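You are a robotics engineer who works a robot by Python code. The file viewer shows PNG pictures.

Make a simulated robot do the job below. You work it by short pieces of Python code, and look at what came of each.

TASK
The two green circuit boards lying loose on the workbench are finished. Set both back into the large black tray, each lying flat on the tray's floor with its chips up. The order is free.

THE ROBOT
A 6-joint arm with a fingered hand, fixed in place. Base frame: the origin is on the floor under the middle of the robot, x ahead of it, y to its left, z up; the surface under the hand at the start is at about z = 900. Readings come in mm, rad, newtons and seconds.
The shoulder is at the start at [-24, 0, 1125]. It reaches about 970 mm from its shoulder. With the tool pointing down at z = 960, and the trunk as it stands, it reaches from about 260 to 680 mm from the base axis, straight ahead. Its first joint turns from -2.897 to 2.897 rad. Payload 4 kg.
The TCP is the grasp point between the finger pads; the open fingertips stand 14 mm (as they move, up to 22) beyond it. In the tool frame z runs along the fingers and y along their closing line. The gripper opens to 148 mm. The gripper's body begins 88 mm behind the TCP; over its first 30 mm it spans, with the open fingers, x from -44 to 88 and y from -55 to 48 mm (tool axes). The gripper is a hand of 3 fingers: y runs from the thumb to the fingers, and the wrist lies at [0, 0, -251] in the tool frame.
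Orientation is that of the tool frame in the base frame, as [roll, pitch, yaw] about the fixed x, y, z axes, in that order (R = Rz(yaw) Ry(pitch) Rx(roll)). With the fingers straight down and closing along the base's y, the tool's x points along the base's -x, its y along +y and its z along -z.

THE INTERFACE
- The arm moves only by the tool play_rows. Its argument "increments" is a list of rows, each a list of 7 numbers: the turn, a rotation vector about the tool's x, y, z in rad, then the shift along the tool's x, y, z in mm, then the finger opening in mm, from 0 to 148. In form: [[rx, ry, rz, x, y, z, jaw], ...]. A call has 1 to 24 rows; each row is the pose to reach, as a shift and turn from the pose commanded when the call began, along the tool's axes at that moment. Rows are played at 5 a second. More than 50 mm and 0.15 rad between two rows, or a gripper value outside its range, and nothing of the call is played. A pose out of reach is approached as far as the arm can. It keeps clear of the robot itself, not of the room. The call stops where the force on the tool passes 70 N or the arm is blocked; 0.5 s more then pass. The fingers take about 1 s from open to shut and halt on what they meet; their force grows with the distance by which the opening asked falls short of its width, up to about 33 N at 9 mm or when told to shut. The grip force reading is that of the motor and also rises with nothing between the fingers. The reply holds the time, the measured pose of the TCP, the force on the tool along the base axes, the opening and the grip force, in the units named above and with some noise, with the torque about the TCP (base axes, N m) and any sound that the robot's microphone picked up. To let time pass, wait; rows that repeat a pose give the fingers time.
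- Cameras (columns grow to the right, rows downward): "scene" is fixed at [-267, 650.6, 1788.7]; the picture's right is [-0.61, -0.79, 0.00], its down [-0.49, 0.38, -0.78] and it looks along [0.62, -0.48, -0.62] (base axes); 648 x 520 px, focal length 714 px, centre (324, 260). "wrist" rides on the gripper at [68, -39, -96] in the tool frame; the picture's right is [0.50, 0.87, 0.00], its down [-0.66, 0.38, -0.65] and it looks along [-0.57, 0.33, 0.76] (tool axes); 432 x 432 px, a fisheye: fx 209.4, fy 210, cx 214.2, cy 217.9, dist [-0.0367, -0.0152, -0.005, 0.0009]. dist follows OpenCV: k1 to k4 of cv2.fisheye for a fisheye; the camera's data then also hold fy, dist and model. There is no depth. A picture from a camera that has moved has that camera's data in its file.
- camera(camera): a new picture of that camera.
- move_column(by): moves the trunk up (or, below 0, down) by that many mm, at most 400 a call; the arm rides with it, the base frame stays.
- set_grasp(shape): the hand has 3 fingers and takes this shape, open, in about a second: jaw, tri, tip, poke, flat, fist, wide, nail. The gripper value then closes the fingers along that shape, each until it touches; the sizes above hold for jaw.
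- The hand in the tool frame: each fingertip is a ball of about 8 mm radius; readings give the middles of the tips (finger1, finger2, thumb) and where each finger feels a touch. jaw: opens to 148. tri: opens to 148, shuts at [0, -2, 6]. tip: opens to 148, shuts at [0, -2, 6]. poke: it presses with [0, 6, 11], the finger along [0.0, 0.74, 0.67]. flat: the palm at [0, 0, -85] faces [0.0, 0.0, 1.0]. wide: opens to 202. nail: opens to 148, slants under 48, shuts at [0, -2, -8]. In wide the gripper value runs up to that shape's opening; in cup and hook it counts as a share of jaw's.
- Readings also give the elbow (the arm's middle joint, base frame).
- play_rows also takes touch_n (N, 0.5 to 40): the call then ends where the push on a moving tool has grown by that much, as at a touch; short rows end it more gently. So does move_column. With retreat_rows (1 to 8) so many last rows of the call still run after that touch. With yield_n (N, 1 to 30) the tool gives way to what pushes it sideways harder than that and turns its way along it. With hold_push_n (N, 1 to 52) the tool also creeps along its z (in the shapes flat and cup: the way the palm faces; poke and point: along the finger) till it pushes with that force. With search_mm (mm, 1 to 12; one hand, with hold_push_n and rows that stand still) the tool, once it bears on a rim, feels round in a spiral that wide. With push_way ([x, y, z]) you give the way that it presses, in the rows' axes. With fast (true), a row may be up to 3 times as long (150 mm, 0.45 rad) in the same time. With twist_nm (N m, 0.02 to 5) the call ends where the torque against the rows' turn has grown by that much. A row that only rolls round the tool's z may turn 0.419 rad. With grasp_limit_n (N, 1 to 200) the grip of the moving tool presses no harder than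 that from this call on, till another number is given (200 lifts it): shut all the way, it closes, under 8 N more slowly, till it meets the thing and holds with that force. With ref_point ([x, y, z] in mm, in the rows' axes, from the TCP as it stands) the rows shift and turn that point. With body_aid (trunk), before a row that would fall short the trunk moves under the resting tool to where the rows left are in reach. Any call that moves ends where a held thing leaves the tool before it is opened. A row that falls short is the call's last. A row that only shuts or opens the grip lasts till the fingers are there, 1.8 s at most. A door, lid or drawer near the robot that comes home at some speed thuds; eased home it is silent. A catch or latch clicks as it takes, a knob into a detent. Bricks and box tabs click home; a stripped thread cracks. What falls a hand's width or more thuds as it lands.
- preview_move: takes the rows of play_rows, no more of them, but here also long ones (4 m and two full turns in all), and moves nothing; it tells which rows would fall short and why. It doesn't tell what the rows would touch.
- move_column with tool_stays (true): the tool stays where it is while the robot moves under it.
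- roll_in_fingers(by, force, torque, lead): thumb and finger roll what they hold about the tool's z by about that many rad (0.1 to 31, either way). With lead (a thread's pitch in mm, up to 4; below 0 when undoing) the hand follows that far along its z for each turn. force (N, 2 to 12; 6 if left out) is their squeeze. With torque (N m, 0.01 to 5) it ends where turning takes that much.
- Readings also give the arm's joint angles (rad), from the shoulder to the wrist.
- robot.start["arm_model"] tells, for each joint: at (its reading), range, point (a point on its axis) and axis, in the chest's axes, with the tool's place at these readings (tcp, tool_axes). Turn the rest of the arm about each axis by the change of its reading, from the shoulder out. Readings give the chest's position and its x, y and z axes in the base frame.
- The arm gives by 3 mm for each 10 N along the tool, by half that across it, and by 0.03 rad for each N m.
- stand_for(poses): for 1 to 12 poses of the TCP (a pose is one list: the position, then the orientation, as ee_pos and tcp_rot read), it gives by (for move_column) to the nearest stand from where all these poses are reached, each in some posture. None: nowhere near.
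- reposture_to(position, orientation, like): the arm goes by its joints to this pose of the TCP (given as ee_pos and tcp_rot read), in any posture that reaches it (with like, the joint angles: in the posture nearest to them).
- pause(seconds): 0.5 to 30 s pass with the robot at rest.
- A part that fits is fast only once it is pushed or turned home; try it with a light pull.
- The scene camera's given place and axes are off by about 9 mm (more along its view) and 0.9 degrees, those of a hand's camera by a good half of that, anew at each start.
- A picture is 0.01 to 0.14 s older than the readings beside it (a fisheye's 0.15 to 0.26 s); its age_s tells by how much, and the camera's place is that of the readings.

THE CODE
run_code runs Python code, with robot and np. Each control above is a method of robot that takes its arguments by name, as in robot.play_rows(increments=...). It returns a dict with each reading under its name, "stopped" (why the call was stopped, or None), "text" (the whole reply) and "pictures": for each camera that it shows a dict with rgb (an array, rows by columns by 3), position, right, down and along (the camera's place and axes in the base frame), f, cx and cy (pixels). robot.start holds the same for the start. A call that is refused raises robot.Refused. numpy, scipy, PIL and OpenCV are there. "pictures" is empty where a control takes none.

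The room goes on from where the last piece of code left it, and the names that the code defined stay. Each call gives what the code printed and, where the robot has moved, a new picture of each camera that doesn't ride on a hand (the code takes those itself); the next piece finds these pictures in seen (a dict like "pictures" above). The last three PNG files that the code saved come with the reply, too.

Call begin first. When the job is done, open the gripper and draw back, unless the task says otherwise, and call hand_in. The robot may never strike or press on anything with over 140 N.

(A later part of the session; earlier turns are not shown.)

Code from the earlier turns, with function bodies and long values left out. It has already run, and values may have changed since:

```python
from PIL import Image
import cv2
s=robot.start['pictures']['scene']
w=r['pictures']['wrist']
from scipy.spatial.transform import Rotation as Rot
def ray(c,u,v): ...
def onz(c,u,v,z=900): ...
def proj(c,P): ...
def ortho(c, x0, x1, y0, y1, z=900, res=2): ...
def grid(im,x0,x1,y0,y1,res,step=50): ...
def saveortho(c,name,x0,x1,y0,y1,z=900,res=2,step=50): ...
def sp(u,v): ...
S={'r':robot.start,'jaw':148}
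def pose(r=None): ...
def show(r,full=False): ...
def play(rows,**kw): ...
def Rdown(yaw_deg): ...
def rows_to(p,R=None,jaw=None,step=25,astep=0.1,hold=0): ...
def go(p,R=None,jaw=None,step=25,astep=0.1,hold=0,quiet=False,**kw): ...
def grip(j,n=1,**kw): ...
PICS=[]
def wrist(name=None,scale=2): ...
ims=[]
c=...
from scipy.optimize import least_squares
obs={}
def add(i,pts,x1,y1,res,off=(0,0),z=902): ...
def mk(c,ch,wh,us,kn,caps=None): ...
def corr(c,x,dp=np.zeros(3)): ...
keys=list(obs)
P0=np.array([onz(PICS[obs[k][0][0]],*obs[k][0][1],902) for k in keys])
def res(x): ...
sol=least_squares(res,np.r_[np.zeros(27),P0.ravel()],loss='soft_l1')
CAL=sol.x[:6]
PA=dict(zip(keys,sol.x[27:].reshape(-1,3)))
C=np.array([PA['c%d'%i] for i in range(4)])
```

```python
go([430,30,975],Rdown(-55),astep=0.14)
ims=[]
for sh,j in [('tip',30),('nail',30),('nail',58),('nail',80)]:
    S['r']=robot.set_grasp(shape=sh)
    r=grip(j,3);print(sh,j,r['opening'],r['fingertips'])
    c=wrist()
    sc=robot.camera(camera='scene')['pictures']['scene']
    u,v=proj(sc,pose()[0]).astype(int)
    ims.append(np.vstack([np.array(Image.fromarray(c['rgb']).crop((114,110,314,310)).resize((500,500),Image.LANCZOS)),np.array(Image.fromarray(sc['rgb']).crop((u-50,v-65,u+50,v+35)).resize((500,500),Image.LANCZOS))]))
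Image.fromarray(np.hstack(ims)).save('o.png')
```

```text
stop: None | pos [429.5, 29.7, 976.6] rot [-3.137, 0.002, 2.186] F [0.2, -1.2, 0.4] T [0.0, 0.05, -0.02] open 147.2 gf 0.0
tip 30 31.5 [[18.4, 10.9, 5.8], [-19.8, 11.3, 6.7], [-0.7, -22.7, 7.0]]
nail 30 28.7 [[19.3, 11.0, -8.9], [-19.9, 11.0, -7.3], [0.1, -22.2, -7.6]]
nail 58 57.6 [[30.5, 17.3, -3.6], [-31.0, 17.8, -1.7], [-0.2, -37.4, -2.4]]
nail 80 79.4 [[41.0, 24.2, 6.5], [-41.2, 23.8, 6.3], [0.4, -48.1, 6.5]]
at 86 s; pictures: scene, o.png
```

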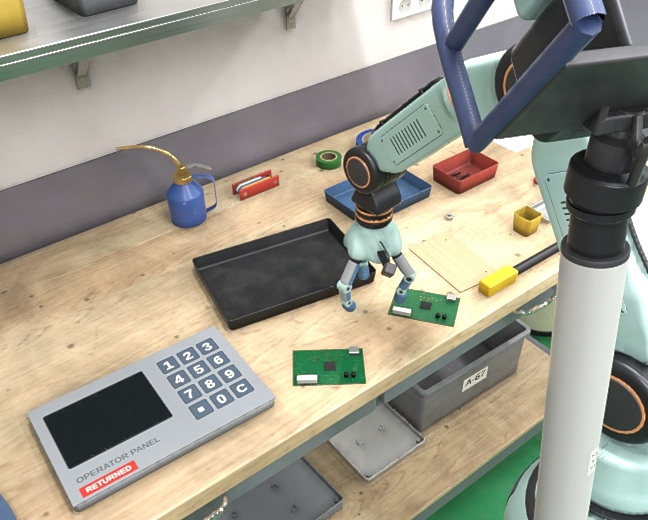

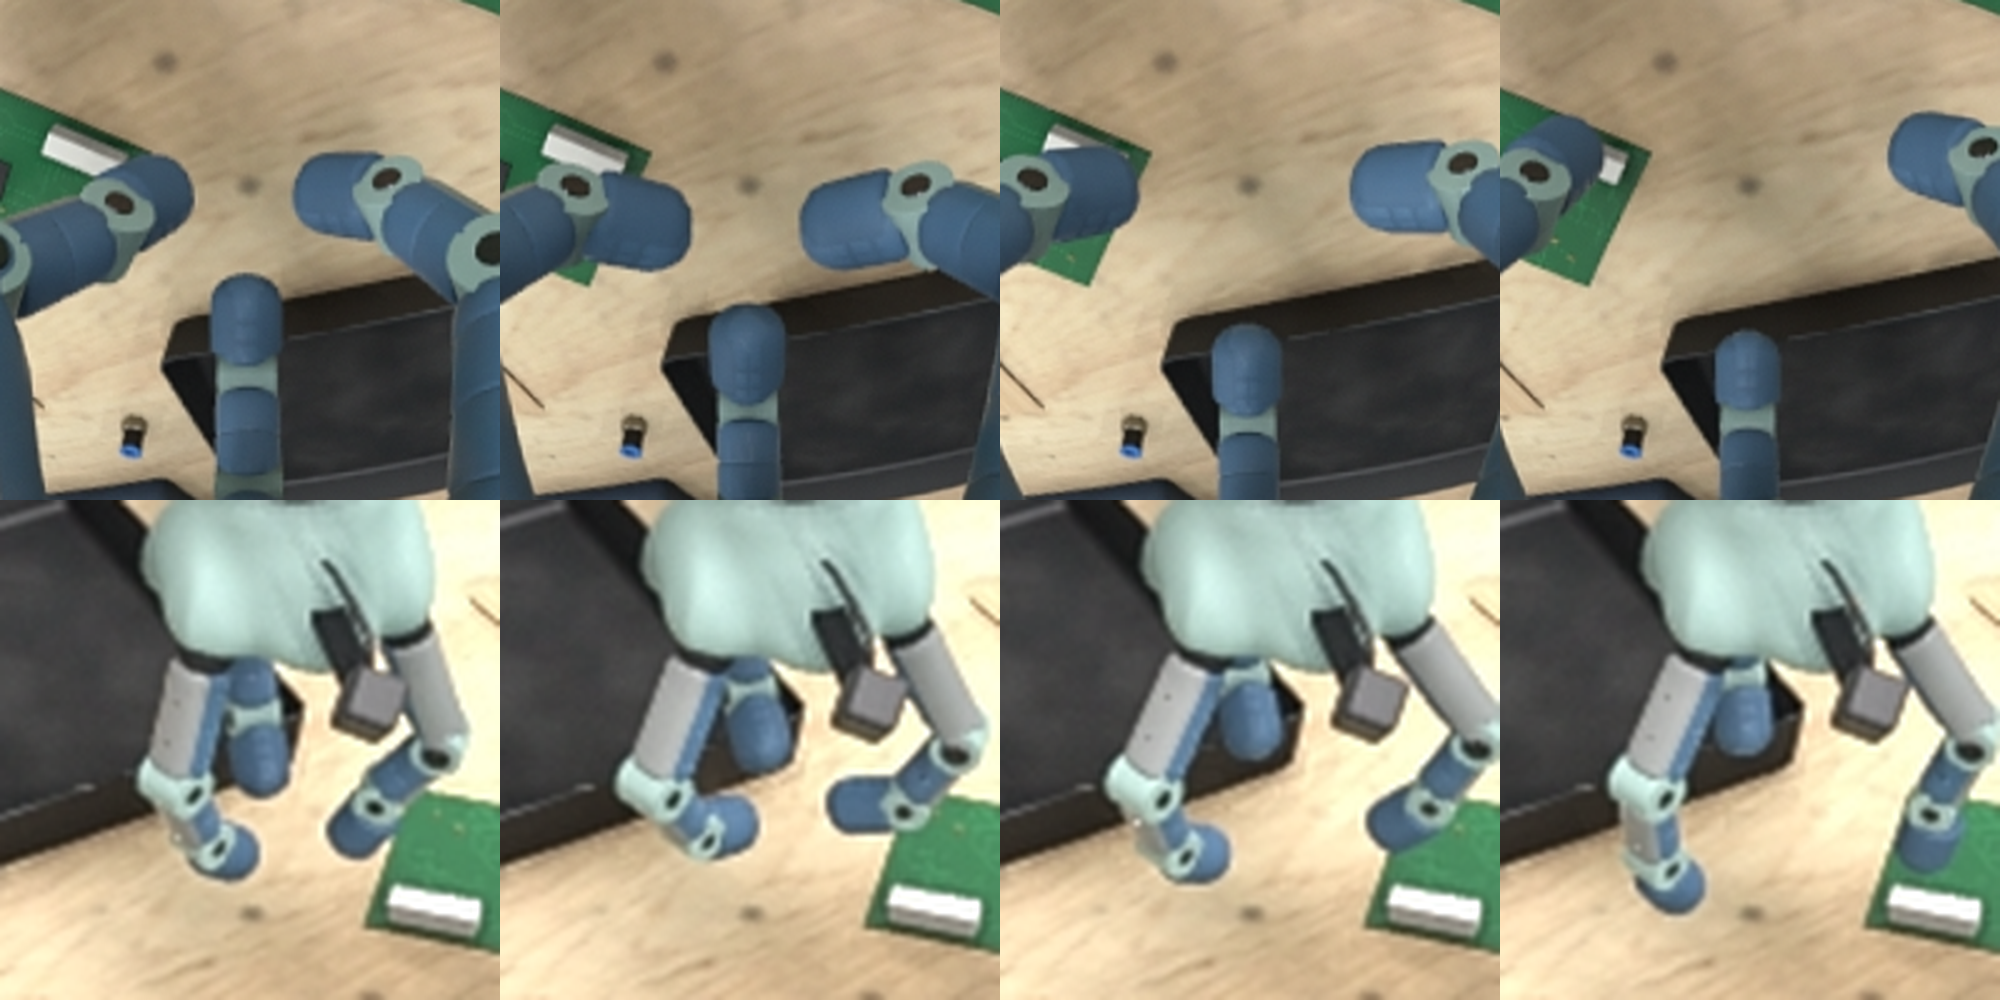

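```python
S['r']=robot.set_grasp(shape='tip')
r=grip(28,3)
go([430,40,925],Rdown(-55))
r=go([430,40,905],Rdown(-55),step=1,touch_n=2)
print(r['text'])
r=robot.pause(seconds=1);S['r']=r;print(r['text'])
go([430,40,945],Rdown(-55))
```

```text
stop: None | pos [430.1, 40.6, 923.4] rot [3.137, -0.003, 2.184] F [0.0, 0.2, 0.7] T [0.02, -0.01, -0.02] open 27.0 gf 0.0
stop: stopped in row 12: the force on the tool changed by as much as was asked; the commanded pose now lies on the row's line, as far along as the tool got | pos [431.3, 39.8, 914.8] rot [3.136, -0.003, 2.184] F [1.1, -0.2, 0.6] T [0.01, 0.0, 0.02] open 27.2 gf 0.0
time_s: 93.9
ee_pos: [431.3, 39.8, 914.8]
tcp_rot: [3.136, -0.003, 2.184]
force: [1.1, -0.2, 0.6]
torque: [0.01, 0.0, 0.02]
opening: 27.2
gripper_force: 0.0
shape: tip
fingertips: [[19.4, 11.8, 6.1], [-18.4, 11.0, 6.2], [0.5, -21.5, 5.6]]
touch: [[18.5, 9.5, 15.3], -, -]
joint angles: [-0.089, 0.41, 0.0, 1.984, -0.014, 0.613, -0.513]
elbow: [197.5, 17.6, 1427.1]
joints allow a turn about the tool's z of: [3.491, -2.443]
trunk travel left (down, up): [-275.0, 42.0]
chest position: [-54.8, 0.9, 1129.7]
chest axes: [[0.9912, 0.0, -0.1322], [0.0, 1.0, 0.0], [0.1322, 0.0, 0.9912]]
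stopped in row 12: the force on the tool changed by as much as was asked; the commanded pose now lies on the row's line, as far along as the tool got
time_s: 94.9
ee_pos: [431.3, 39.8, 914.9]
tcp_rot: [3.136, -0.003, 2.184]
force: [-0.9, -0.4, 0.3]
mean force: [-0.14, 0.18, 0.59]
torque: [0.01, -0.01, -0.01]
opening: 27.2
gripper_force: 0.0
shape: tip
fingertips: [[19.4, 11.8, 6.1], [-18.4, 11.0, 6.2], [0.5, -21.5, 5.6]]
joint angles: [-0.089, 0.41, 0.0, 1.984, -0.014, 0.613, -0.513]
elbow: [197.5, 17.6, 1427.1]
trunk travel left (down, up): [-275.0, 42.0]
chest position: [-54.8, 0.9, 1129.7]
chest axes: [[0.9912, 0.0, -0.1322], [0.0, 1.0, 0.0], [0.1322, 0.0, 0.9912]]
stop: None | pos [428.8, 39.6, 946.2] rot [-3.136, 0.0, 2.175] F [-0.3, 0.6, -0.6] T [-0.01, 0.0, 0.02] open 27.2 gf 0.1
at 96 s; pictures: scene
```

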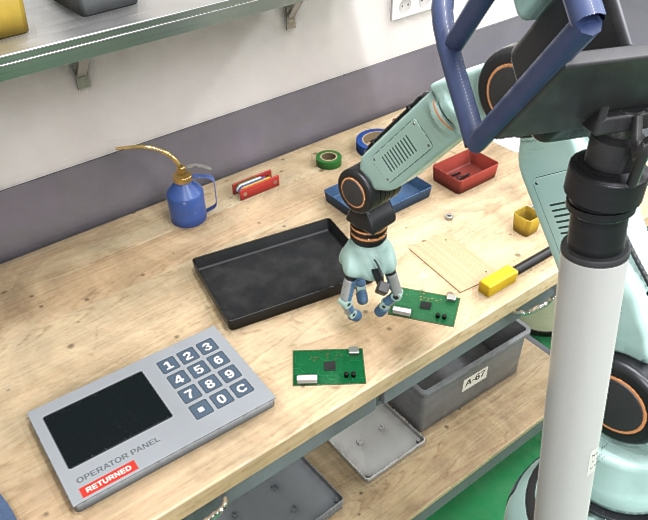

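```python
def goc(p,R,tol=0.6,**kw):
    r=go(p,R,quiet=True,**kw)
    for i in range(2):
        if r['stopped']:break
        p0,R0=pose()
        if np.linalg.norm(p0-p)<tol and Rot.from_matrix(R0.T@R).magnitude()<0.004:break
        r=go(p,R,quiet=True)
    show(r);return r
def uvec(a): a=np.radians(a);return np.array([np.cos(a),np.sin(a),0]),np.array([-np.sin(a),np.cos(a),0])
angA=np.degrees(np.arctan2(*(C[0]-C[1]+C[3]-C[2])[1::-1]));print(angA)
whA=np.mean([PA['wh%d'%i] for i in range(4)],0);print(whA)
u,v=uvec(angA)
gA=whA+4.5*v
grip(38,2)
go([gA[0],gA[1],950],Rdown(angA),astep=0.14)
goc(np.array([gA[0],gA[1],932]),Rdown(angA))
c=wrist();cc=corr(c,CAL)
im=np.array(Image.fromarray(c['rgb']).resize((1296,1296),Image.LANCZOS))
for k in keys:
    q=(proj(cc,PA[k])+.5)*3-.5;cv2.circle(im,tuple(int(round(t)) for t in q),3,(255,0,0),-1)
Image.fromarray(im[200:1000,250:1050]).save('w.png')
print(S['r']['text'])
```

```text
35.091475959685674
[409.7 -30.3 908. ]
stop: None | pos [408.0, -26.6, 948.4] rot [-3.139, -0.002, -2.527] F [1.4, -0.6, -0.1] T [0.02, 0.0, 0.01] open 37.0 gf 0.1
stop: None | pos [405.8, -26.3, 931.8] rot [3.139, -0.003, -2.529] F [0.5, -0.7, 0.2] T [0.03, 0.02, -0.01] open 37.0 gf 0.1
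time_s: 101.2
ee_pos: [405.8, -26.3, 931.8]
tcp_rot: [3.139, -0.003, -2.529]
force: [0.5, -0.7, 0.2]
torque: [0.03, 0.02, -0.01]
opening: 37.0
gripper_force: 0.1
shape: tip
fingertips: [[23.5, 12.9, 6.1], [-22.9, 12.8, 6.0], [-0.5, -26.7, 5.8]]
joint angles: [0.066, 0.333, 0.0, 2.059, 0.016, 0.623, -2.262]
elbow: [176.8, -10.6, 1440.7]
joints allow a turn about the tool's z of: [5.236, -0.698]
trunk travel left (down, up): [-275.0, 42.0]
chest position: [-54.7, 0.8, 1129.7]
chest axes: [[0.9912, 0.0, -0.1323], [0.0, 1.0, 0.0001], [0.1323, -0.0001, 0.9912]]
at 102 s; pictures: scene, w.png
```

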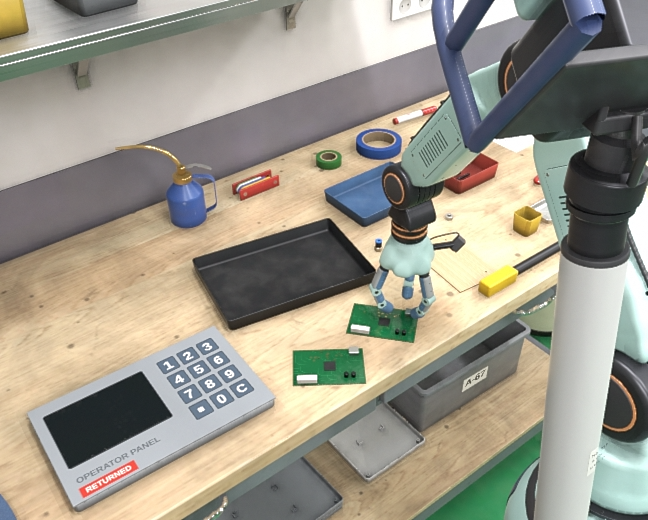

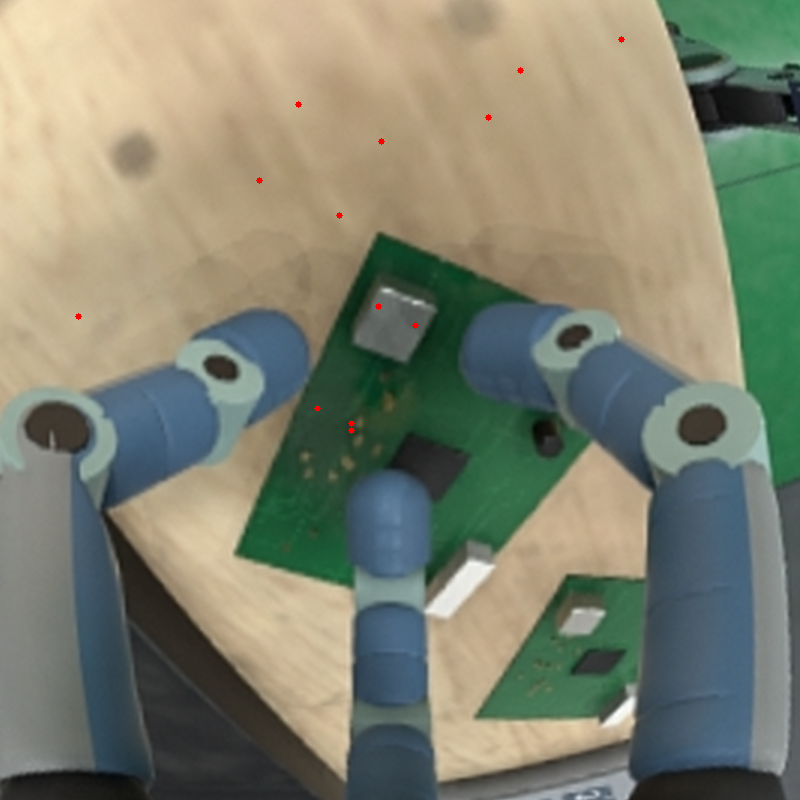

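```python
go([405,10,990],Rdown(35))
s1=robot.camera(camera='scene')['pictures']['scene']
c1=wrist()
r=robot.pause(seconds=3);S['r']=r;print(r['text'])
c2=wrist('w.png')
s2=robot.camera(camera='scene')['pictures']['scene']
a=grid(ortho(corr(c1,CAL),300,520,-120,240,899.5,3),300,520,-120,240,3,20)
b=grid(ortho(corr(c2,CAL),300,520,-120,240,899.5,3),300,520,-120,240,3,20)
Image.fromarray(np.vstack([a,b])).save('o.png')
d=np.abs(s2['rgb'].astype(int)-s['rgb'].astype(int)).max(2)
Image.fromarray(np.clip(d*3,0,255).astype(np.uint8)).save('d.png')
```

```text
stop: None | pos [404.7, 8.8, 989.5] rot [3.139, 0.006, -2.53] F [-0.9, 0.6, 0.0] T [0.01, 0.02, 0.03] open 37.0 gf 0.1
time_s: 106.3
ee_pos: [404.3, 9.0, 989.8]
tcp_rot: [3.138, 0.006, -2.53]
force: [-0.4, -0.4, 1.0]
mean force: [0.08, 0.0, -0.07]
torque: [0.0, 0.03, 0.0]
opening: 37.0
gripper_force: 0.0
shape: tip
fingertips: [[23.5, 12.9, 6.1], [-22.9, 12.8, 6.0], [-0.5, -26.7, 5.8]]
joint angles: [-0.019, 0.213, 0.0, 2.033, 0.003, 0.759, -2.168]
elbow: [139.0, 3.3, 1464.2]
trunk travel left (down, up): [-275.0, 42.0]
chest position: [-54.8, 0.9, 1129.7]
chest axes: [[0.9912, 0.0, -0.1322], [0.0, 1.0, 0.0], [0.1322, 0.0, 0.9912]]
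at 107 s; pictures: scene, w.png, o.png, d.png
```

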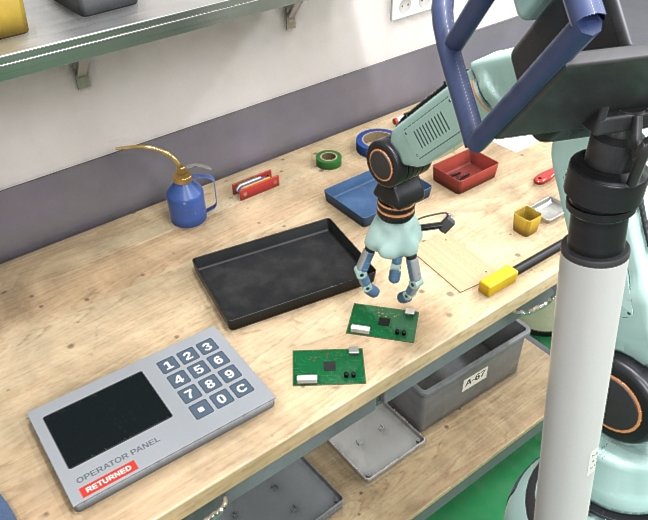

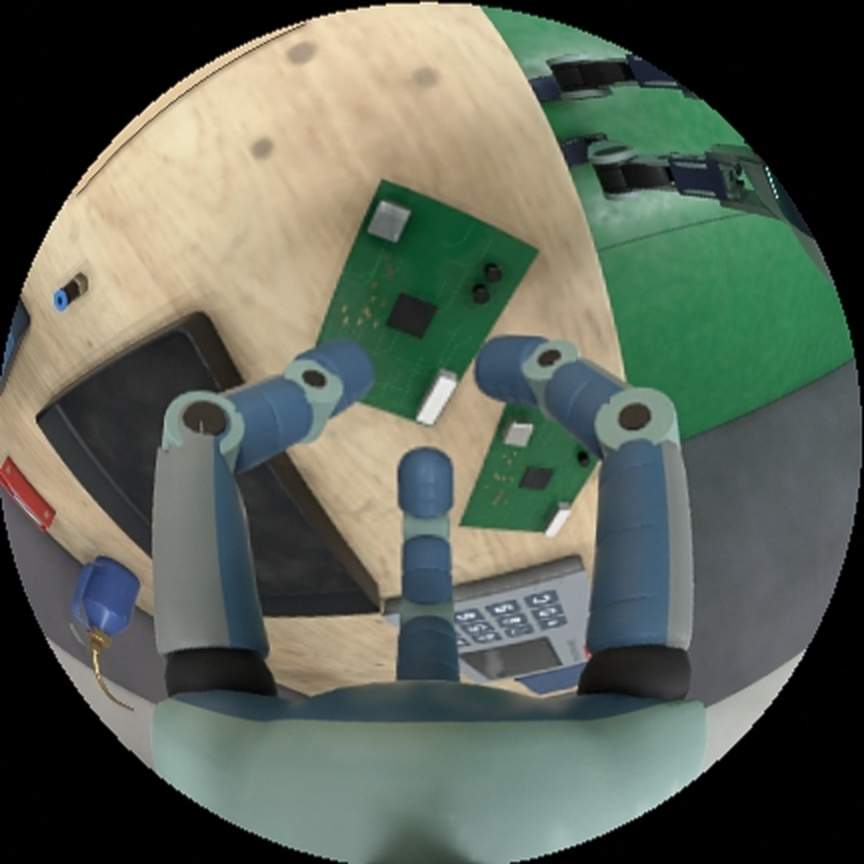

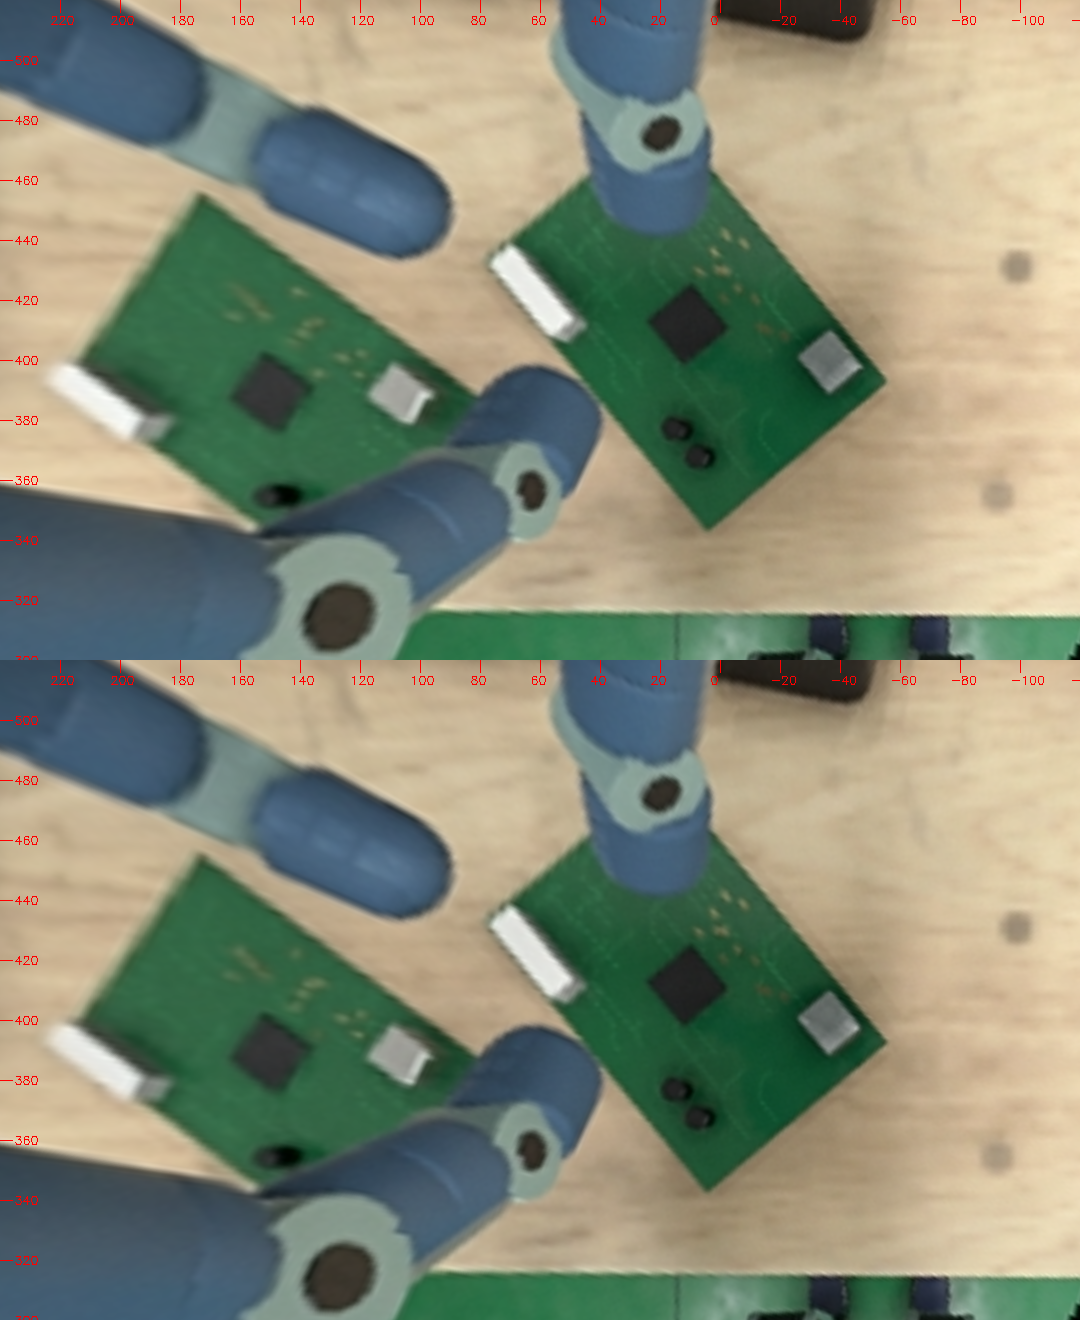

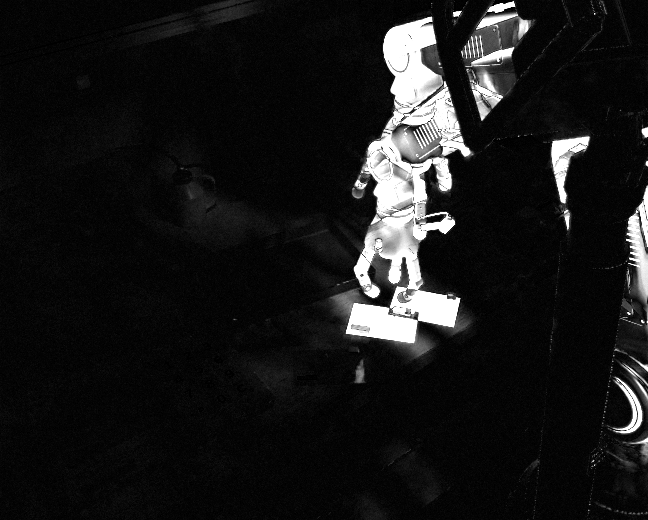

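```python
from scipy.ndimage import map_coordinates
L,W=118.0,78.4
def green(c):
    a=c['rgb'].astype(float)
    return a[...,1]-0.5*(a[...,0]+a[...,2])
def fitboard(c,x0,z=899.5,rng=5,free=False):
    cc=corr(c,CAL);a=c['rgb'].astype(float)
    def samp(P):
        uv=proj(cc,P);return np.stack([map_coordinates(a[...,k],[uv[...,1],uv[...,0]],order=1) for k in range(3)],-1)
    x=np.array(x0,float)
    for it in range(3):
        u,v=uvec(x[2]);o=np.array([x[0],x[1],z]);pts=[]
        for e,(n,t,h,hl) in enumerate([(u,v,L/2,W/2),(-u,v,L/2,W/2),(v,u,W/2,L/2),(-v,u,W/2,L/2)]):
            for s_ in np.arange(-hl+4,hl-3,2.):
                ds=np.arange(-rng,rng+.01,.2)
                col=samp(o+t*s_+n*(h+ds[:,None]))
                i0=col[:5].mean(0);i1=col[-5:].mean(0)
                isg=lambda q:q[1]>q[0]*1.25 and q[1]>q[2]*1.1
                iswood=i1[0]>i1[2]*1.1 and i1[0]>110
                isblack=i1.max()<85 and i1.max()-i1.min()<12
                if not(isg(i0) and (iswood or isblack)):continue
                dd=i1-i0;f=(col-i0)@dd/(dd@dd)
                if np.abs((col-i0)-f[:,None]*dd).max()>25 or f.min()<-.35:continue
                k=np.argmax(f>0.5)
                pts.append((e,o+t*s_+n*(h+ds[k-1]+.2*(.5-f[k-1])/(f[k]-f[k-1]))))
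        def rs(y):
            u,v=uvec(y[2]);o=np.array([y[0],y[1],z])
            return np.r_[[(p-o)@[u,-u,v,-v][e]-([L/2,L/2,W/2,W/2][e]+y[3]) for e,p in pts],y[3]*1.0]
        so=least_squares(rs,np.r_[x[:3],0],loss='soft_l1',f_scale=0.4);x=so.x
    print('fit',np.round(x,2).tolist(),'n',[sum(e==k for e,p in pts) for k in range(4)],'rms',round(float(np.std(so.fun)),2))
    return x[:3]
for i in range(1,6): fitboard(PICS[i],[398.5,-75.5,35.1])
bA=fitboard(c2,[412,11,39.5])
u,v=uvec(angA);WH=np.array([(whA-C.mean(0))@u,(whA-C.mean(0))@v]);print(WH)
def gpos(b,z,off=4.5):
    u,v=uvec(b[2]);p=np.array([b[0],b[1],z])+WH[0]*u+(WH[1]+off)*v;return p
goc(gpos(bA,934),Rdown(bA[2]))
c=wrist();bA2=fitboard(c,bA)
def overlay(c,b,name,z=899.5):
    cc=corr(c,CAL);im=np.array(Image.fromarray(c['rgb']).resize((1296,1296),Image.LANCZOS))
    u0,v0=uvec(angA);u,v=uvec(b[2])
    for k in keys[:16]:
        d=PA[k]-C.mean(0);P=np.array([b[0],b[1],z+d[2]])+(d@u0)*u+(d@v0)*v
        q=(proj(cc,P)+.5)*3-.5;cv2.circle(im,tuple(int(round(t)) for t in q),2,(255,0,0),-1)
    Image.fromarray(im[200:1000,250:1050]).save(name)
overlay(c,bA2,'w.png')
```

```text
fit [398.4, -75.29, 35.02, 0.21] n [31, 36, 38, 47] rms 0.24
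fit [399.06, -76.59, 34.93, -0.07] n [33, 36, 38, 53] rms 0.19
fit [398.49, -74.85, 35.23, 0.19] n [30, 36, 39, 47] rms 0.18
fit [398.27, -74.76, 35.12, -0.09] n [36, 30, 40, 43] rms 0.17
fit [398.24, -75.71, 34.91, 0.21] n [23, 20, 14, 48] rms 0.22
fit [412.73, 11.61, 39.58, -0.16] n [16, 36, 25, 34] rms 0.24
[35.2 30.6]
stop: None | pos [417.1, 62.0, 936.4] rot [3.137, 0.001, -2.454] F [1.0, 0.2, 0.7] T [0.01, 0.01, -0.02] open 37.0 gf 0.0
fit [413.37, 13.7, 39.78, 0.3] n [13, 35, 38, 47] rms 0.15
at 110 s; pictures: scene, w.png
```

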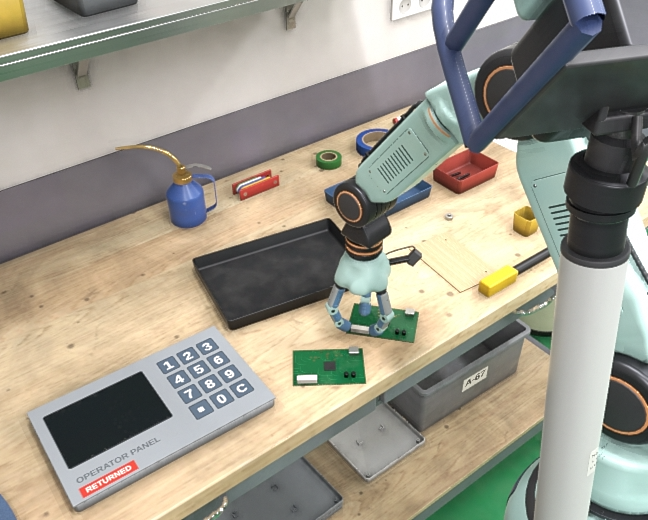

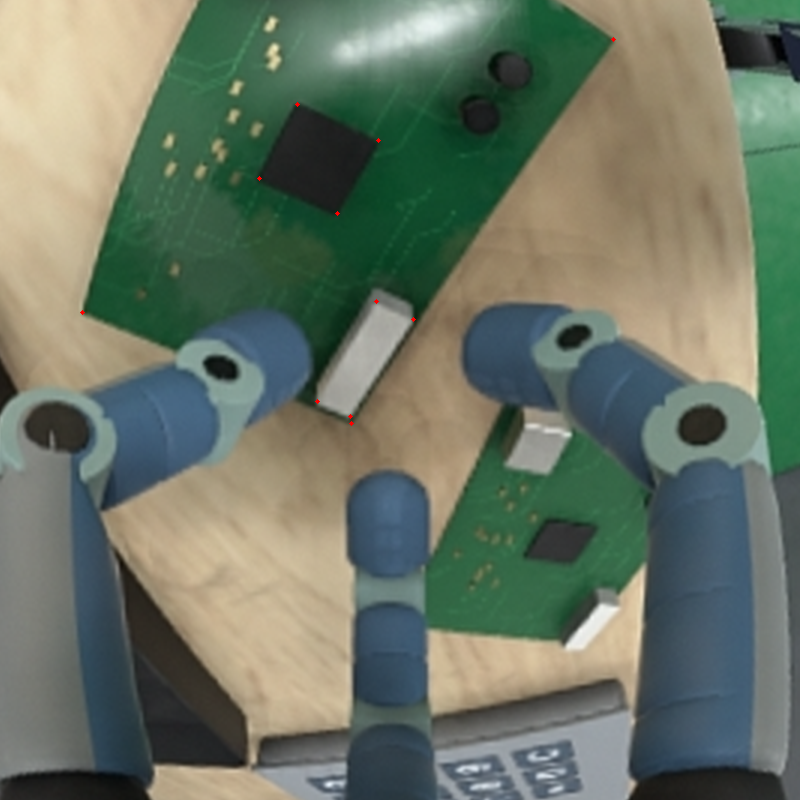

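```python
print(gpos(bA2,925),pose()[0])
go(gpos(bA2,926),Rdown(bA2[2]),step=5,touch_n=3)
c=wrist();bA3=fitboard(c,bA2);print(gpos(bA3,0)[:2]-pose()[0][:2])
p,R=pose()
r=go(gpos(bA3,913),Rdown(bA3[2]),step=1,touch_n=2)
print(r['text'])
c=wrist();bA4=fitboard(c,bA3);print(gpos(bA4,0)[:2]-pose()[0][:2]);overlay(c,bA4,'w.png')
```

```text
[417.9  63.2 925. ] [417.1  62.  936.4]
stop: None | pos [418.3, 62.4, 924.3] rot [-3.138, 0.004, -2.445] F [0.0, -0.3, 0.3] T [-0.01, -0.04, -0.01] open 37.0 gf 0.0
fit [412.89, 14.08, 39.64, -0.12] n [11, 36, 35, 47] rms 0.21
[-0.7  1.2]
stop: stopped in row 11: the force on the tool changed by as much as was asked; the commanded pose now lies on the row's line, as far along as the tool got | pos [416.6, 64.1, 916.7] rot [-3.137, -0.002, -2.448] F [-0.1, 0.0, 0.5] T [0.02, -0.01, -0.02] open 37.2 gf 0.0
time_s: 114.1
ee_pos: [416.6, 64.1, 916.7]
tcp_rot: [-3.137, -0.002, -2.448]
force: [-0.1, 0.0, 0.5]
torque: [0.02, -0.01, -0.02]
opening: 37.2
gripper_force: 0.0
shape: tip
fingertips: [[23.5, 12.9, 6.1], [-22.9, 12.8, 6.0], [-0.5, -26.7, 5.8]]
touch: [-, -, [-0.5, -28.5, 15.4]]
joint angles: [-0.15, 0.391, 0.0, 2.019, -0.044, 0.599, -2.08]
elbow: [193.8, 28.4, 1431.2]
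joints allow a turn about the tool's z of: [5.061, -0.873]
trunk travel left (down, up): [-275.0, 42.0]
chest position: [-54.8, 0.9, 1129.7]
chest axes: [[0.9912, 0.0, -0.1322], [0.0, 1.0, 0.0], [0.1322, 0.0, 0.9912]]
stopped in row 11: the force on the tool changed by as much as was asked; the commanded pose now lies on the row's line, as far along as the tool got
fit [412.74, 13.62, 39.81, -0.12] n [12, 36, 33, 47] rms 0.19
[ 0.7 -1. ]
at 115 s; pictures: scene, w.png
```

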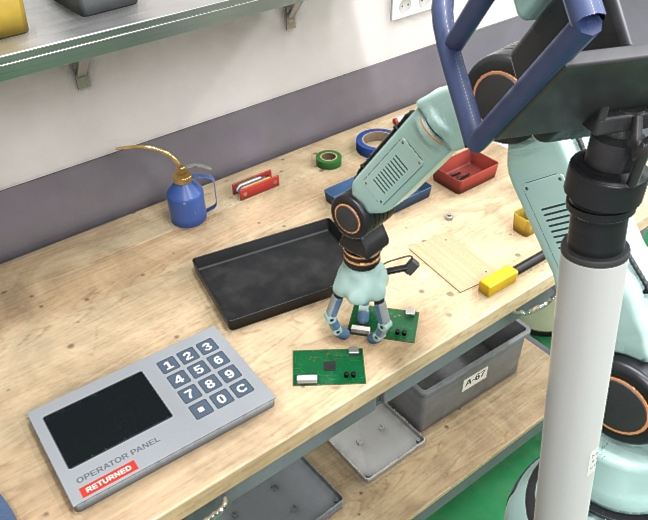

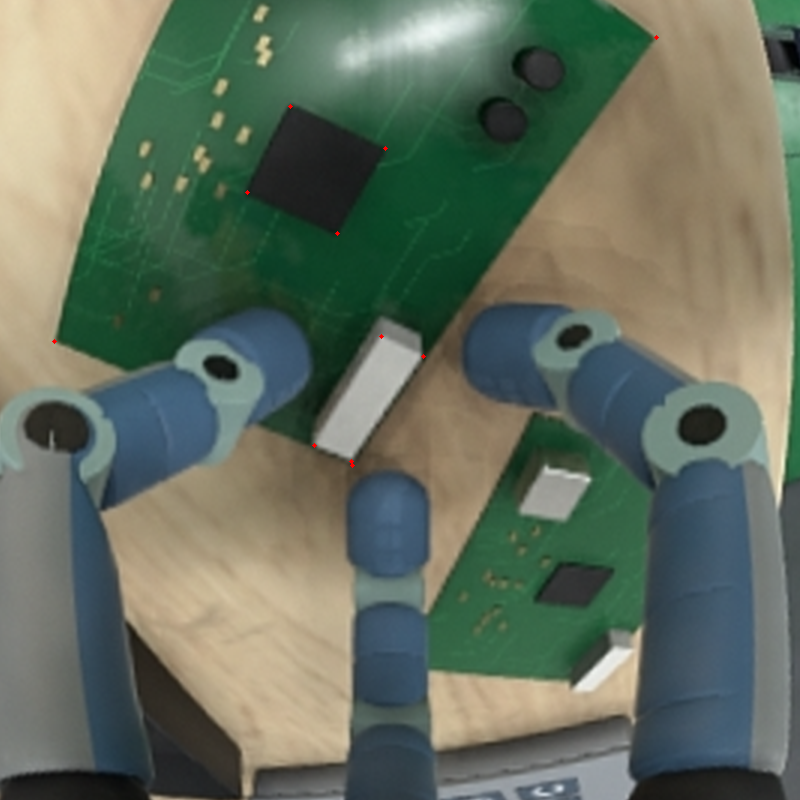

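```python
r=play([[0,0,0,0,0,-0.3,j] for j in [33,30,27,24,24]],grasp_limit_n=15)
print(r['text'])
c=wrist();b=fitboard(c,bA4)
r=play([[0,0,0,0,0,0,j] for j in [21,18,15,12,9,6,6,6]],grasp_limit_n=15)
print(r['text'])
c=wrist();b=fitboard(c,b);overlay(c,b,'w.png')
```

```text
time_s: 116.1
ee_pos: [416.5, 64.1, 916.9]
tcp_rot: [-3.139, -0.002, -2.448]
force: [-0.2, 0.0, 0.0]
mean force: [-0.23, -0.44, -0.19]
torque: [0.01, 0.01, 0.0]
opening: 21.0
gripper_force: 15.0
shape: tip
fingertips: [[6.9, 4.8, 0.8], [-6.0, 4.3, 1.0], [0.3, -15.0, 3.7]]
touch: [[3.9, 2.3, 5.0], -, [0.4, -9.6, 5.8]]
joint angles: [-0.148, 0.391, 0.0, 2.019, -0.042, 0.6, -2.08]
elbow: [193.8, 28.4, 1431.2]
joints allow a turn about the tool's z of: [5.061, -0.873]
trunk travel left (down, up): [-275.0, 42.0]
chest position: [-54.8, 0.9, 1129.7]
chest axes: [[0.9912, 0.0, -0.1322], [0.0, 1.0, 0.0], [0.1322, 0.0, 0.9912]]
stopped in row 5: the held thing left the tool; the commanded pose is now the measured one
fit [412.03, 15.2, 40.1, 0.28] n [12, 36, 38, 48] rms 0.14
time_s: 118.5
ee_pos: [417.1, 63.6, 916.6]
tcp_rot: [-3.139, -0.002, -2.448]
force: [0.4, -0.4, 3.0]
mean force: [0.11, -0.14, 2.57]
torque: [-0.02, 0.01, -0.02]
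opening: 14.0
gripper_force: 15.2
shape: tip
fingertips: [[4.8, 6.1, 2.4], [-6.4, 6.7, 3.2], [0.7, -14.5, 5.3]]
touch: [-, -, [-0.3, -9.8, 7.4]]
joint angles: [-0.148, 0.389, 0.0, 2.018, -0.042, 0.602, -2.082]
elbow: [191.4, 26.2, 1431.7]
joints allow a turn about the tool's z of: [5.061, -0.873]
trunk travel left (down, up): [-275.0, 42.0]
chest position: [-54.9, 0.8, 1129.7]
chest axes: [[0.9912, 0.0, -0.1321], [0.0, 1.0, 0.0001], [0.1321, -0.0001, 0.9912]]
fit [411.65, 15.4, 40.22, 0.12] n [13, 36, 38, 47] rms 0.15
at 119 s; pictures: scene, w.png
```

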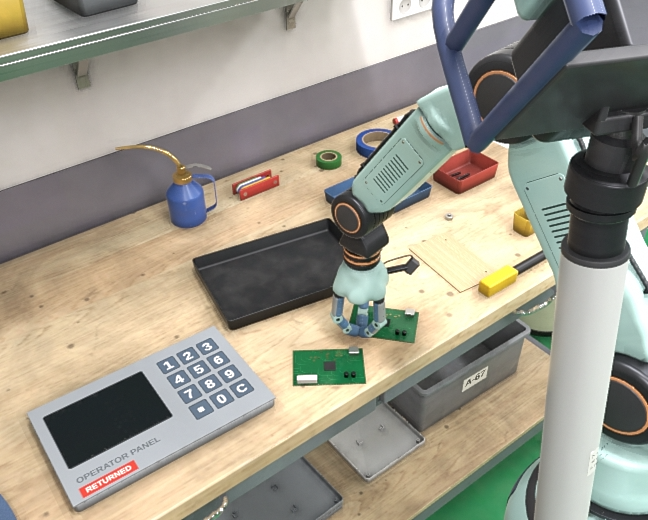

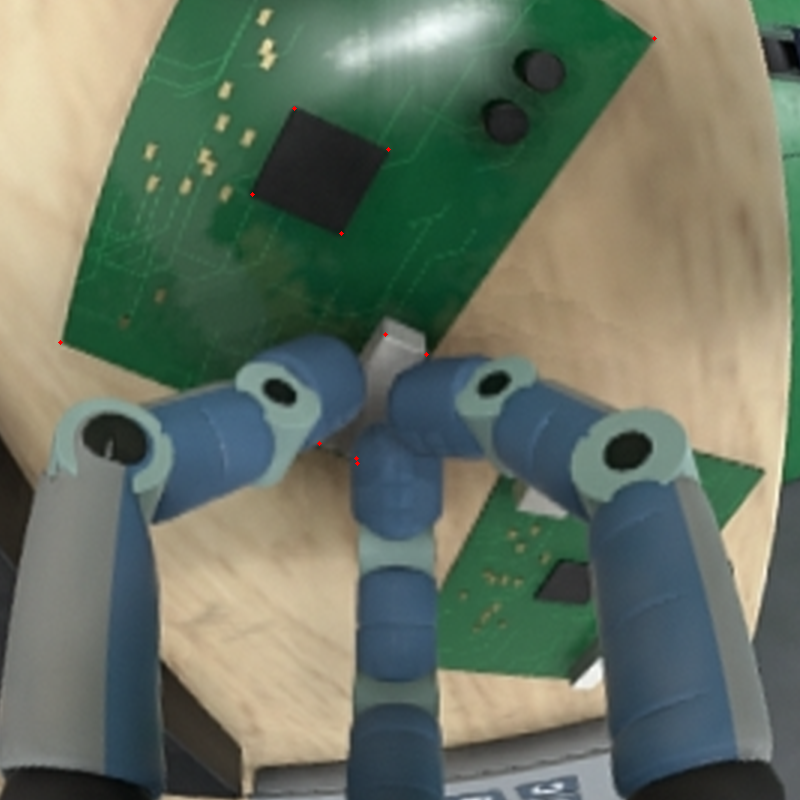

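```python
def tips(r): 
    print([l for l in r['text'].split('\n') if l.startswith(('fingertips','touch','sound','mean'))])
r=play([[0,0,0,0,0,-z,6] for z in [1,2,3,4,5,6,6,6]]);show(r);tips(r)
c=wrist();overlay(c,b,'w.png')
r=robot.pause(seconds=1);S['r']=r;tips(r)
```

```text
stop: None | pos [417.6, 64.5, 922.8] rot [-3.139, -0.002, -2.448] F [-0.2, 0.3, -0.7] T [0.06, 0.0, -0.01] open 12.9 gf 14.7
['mean force: [-0.23, -0.29, -0.36]', 'fingertips: [[4.8, 6.1, 2.4], [-6.4, 6.7, 3.2], [0.4, -11.8, 4.3]]', 'touch: [-, -, [-0.5, -7.3, 7.3]]']
['mean force: [0.01, 0.01, -0.49]', 'fingertips: [[4.8, 6.1, 2.4], [-6.4, 6.7, 3.2], [0.4, -11.8, 4.3]]', 'touch: [-, -, [0.5, -7.2, 7.6]]']
at 122 s; pictures: scene, w.png
```

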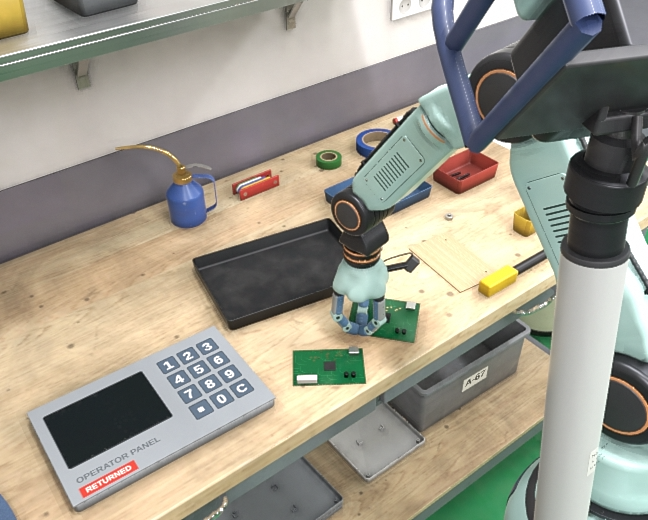

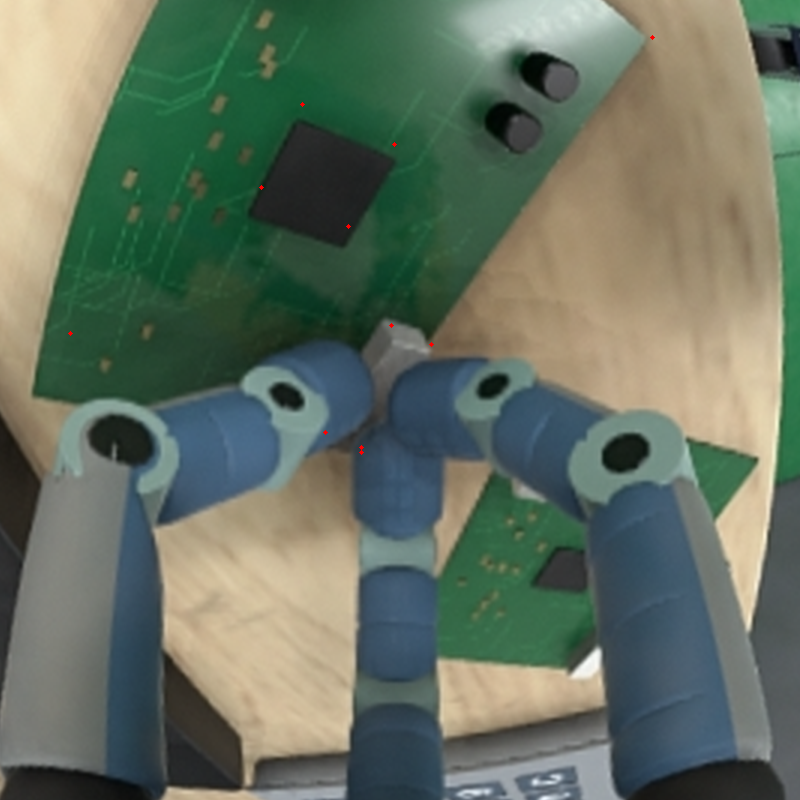

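```python
u0,v0=uvec(angA);MB={k:np.array([(PA[k]-C.mean(0))@u0,(PA[k]-C.mean(0))@v0,(PA[k]-C.mean(0))[2]]) for k in keys}
def pnp(c,pts,b):
    cc=corr(c,CAL)
    def rs(x):
        R=Rot.from_euler('xyz',x[3:],degrees=True).as_matrix()
        return np.concatenate([proj(cc,x[:3]+R@MB[k])-((np.array(q)+[250,200]+.5)/3-.5) for k,q in pts.items()])
    so=least_squares(rs,[b[0],b[1],900,0,0,b[2]]);x=so.x
    R=Rot.from_euler('xyz',x[3:],degrees=True).as_matrix()
    print('pnp',x,'rms',np.std(so.fun).round(2),'corner z',[round(float((x[:3]+R@MB['c%d'%i])[2]),1) for i in range(4)])
    return x
x=pnp(c,dict(c0=(33,396),c2=(645,38),ch0=(249,214),ch1=(300,119),ch2=(396,158),ch3=(345,247),cap0=(521,133),cap1=(559,79)),b)
r=play([[0,0,0,0,0,z,6] for z in [1,2,3,4,5,5.5]],touch_n=4);show(r);tips(r)
c=wrist();overlay(c,b,'w.png')
r=play([[0,0,0,0,0,0,j] for j in [10,13,16,19,22,25,28,32,36,38]]);show(r);tips(r)
c=wrist();b=fitboard(c,b);overlay(c,b,'w2.png')
```

```text
pnp [411.6  16.1 911.4 -15.9  -2.   39.9] rms 0.34 corner z [924.1, 920.3, 898.7, 902.6]
stop: stopped in row 6: the force on the tool changed by as much as was asked; the commanded pose now lies on the row's line, as far along as the tool got | pos [418.6, 62.9, 919.7] rot [-3.139, -0.002, -2.448] F [0.2, -0.6, -1.1] T [-0.01, 0.01, -0.01] open 12.9 gf 15.4
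['fingertips: [[4.8, 6.1, 2.4], [-6.4, 6.7, 3.2], [0.4, -11.8, 4.3]]', 'touch: [-, -, [0.8, -7.7, 7.4]]']
stop: None | pos [418.7, 62.9, 919.6] rot [-3.139, -0.002, -2.448] F [-0.8, -0.4, -0.1] T [0.03, 0.0, -0.06] open 37.2 gf 0.1
['mean force: [-0.03, 0.13, 0.09]', 'fingertips: [[22.4, 14.0, 6.1], [-23.0, 13.9, 5.8], [0.0, -27.8, 5.9]]']
fit [410.29, 14.64, 40.22, -0.05] n [11, 36, 35, 47] rms 0.18
at 128 s; pictures: scene, w.png, w2.png
```

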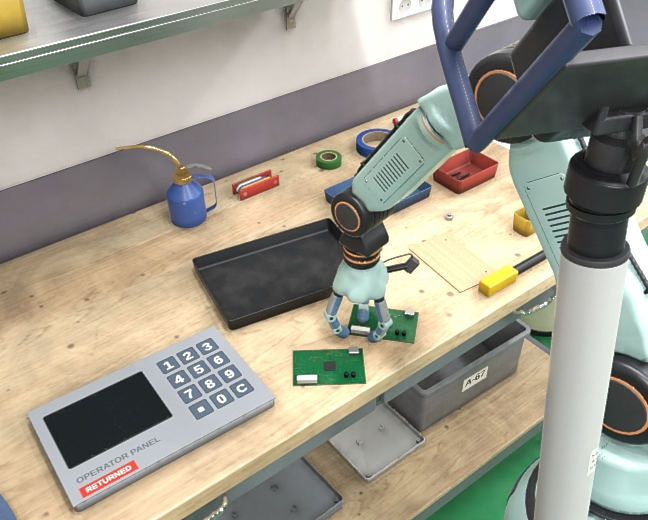

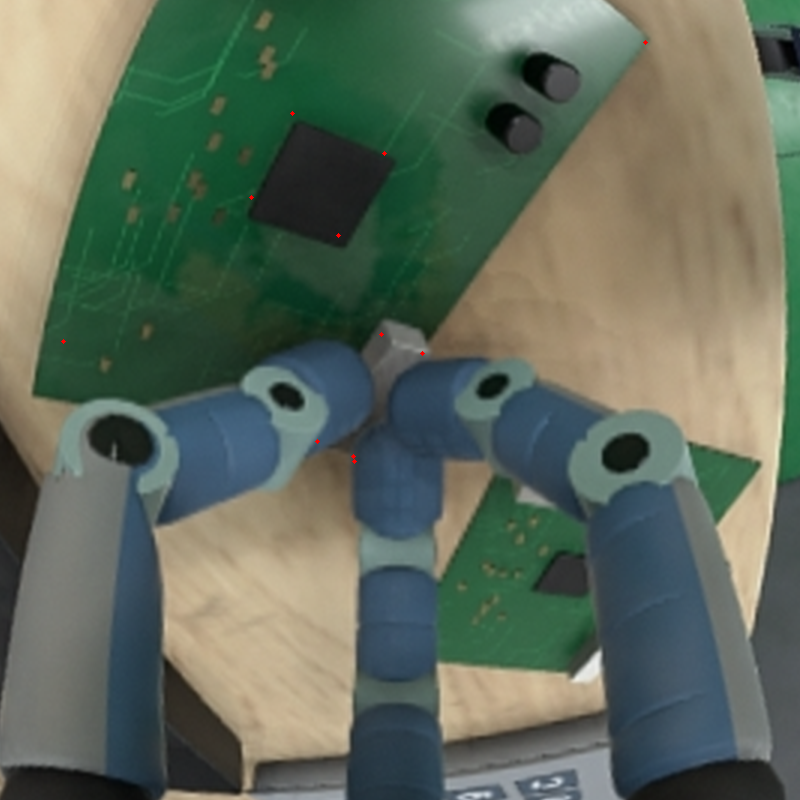

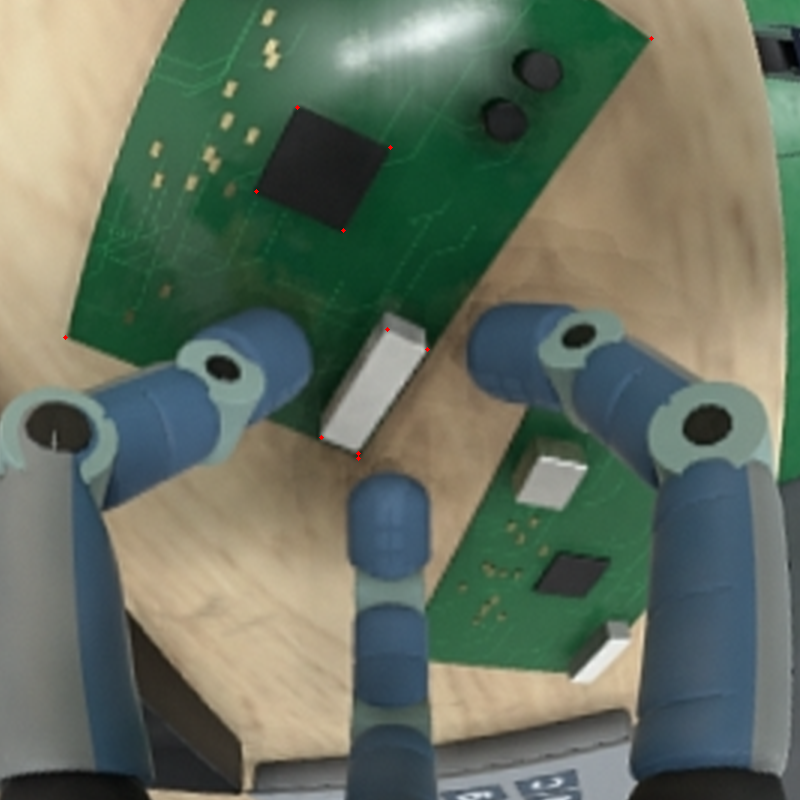

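```python
go(gpos(b,940),Rdown(b[2]))
S['r']=robot.set_grasp(shape='nail');r=grip(36,3);tips(r)
go(gpos(b,920),Rdown(b[2]),step=5,touch_n=3)
c=wrist();b=fitboard(c,b);print(gpos(b,0)[:2]-pose()[0][:2])
r=go(gpos(b,898),Rdown(b[2]),step=1,touch_n=2.5);tips(r)
c=wrist();b=fitboard(c,b);print(gpos(b,0)[:2]-pose()[0][:2]);overlay(c,b,'w.png')
def scn(name,P=None,h=60,k=8):
    sc=robot.camera(camera='scene')['pictures']['scene']
    u,v=proj(sc,pose()[0] if P is None else P).astype(int)
    Image.fromarray(sc['rgb']).crop((u-h,v-h,u+h,v+h)).resize((2*h*k,2*h*k),Image.LANCZOS).save(name);return sc
_=scn('s.png')
```

```text
stop: None | pos [413.1, 64.8, 941.1] rot [-3.136, -0.001, -2.439] F [0.0, 0.3, -0.5] T [-0.01, 0.02, -0.01] open 37.3 gf 0.0
['mean force: [0.06, -0.02, -0.04]', 'fingertips: [[22.4, 13.4, -8.1], [-21.5, 12.7, -7.9], [-0.6, -27.1, -8.2]]']
stop: None | pos [415.8, 64.6, 919.8] rot [-3.14, 0.004, -2.439] F [-0.1, -0.9, 0.7] T [-0.04, 0.03, 0.01] open 36.2 gf 0.0
fit [411.06, 14.69, 40.2, 0.02] n [2, 36, 38, 47] rms 0.15
[-0.5 -0.4]
stop: stopped in row 21: the force on the tool changed by as much as was asked; the commanded pose now lies on the row's line, as far along as the tool got | pos [414.4, 64.6, 900.9] rot [3.136, 0.004, -2.441] F [0.0, 1.1, -0.1] T [0.01, -0.01, 0.03] open 36.6 gf 0.1
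['fingertips: [[22.4, 13.4, -8.1], [-21.5, 12.7, -7.9], [-0.6, -27.1, -8.2]]', 'touch: [-, -, [-0.3, -25.7, -0.6]]']
fit [410.95, 14.32, 40.32, 0.0] n [11, 36, 28, 46] rms 0.22
[ 0.6 -0.7]
at 139 s; pictures: scene, w.png, s.png
```

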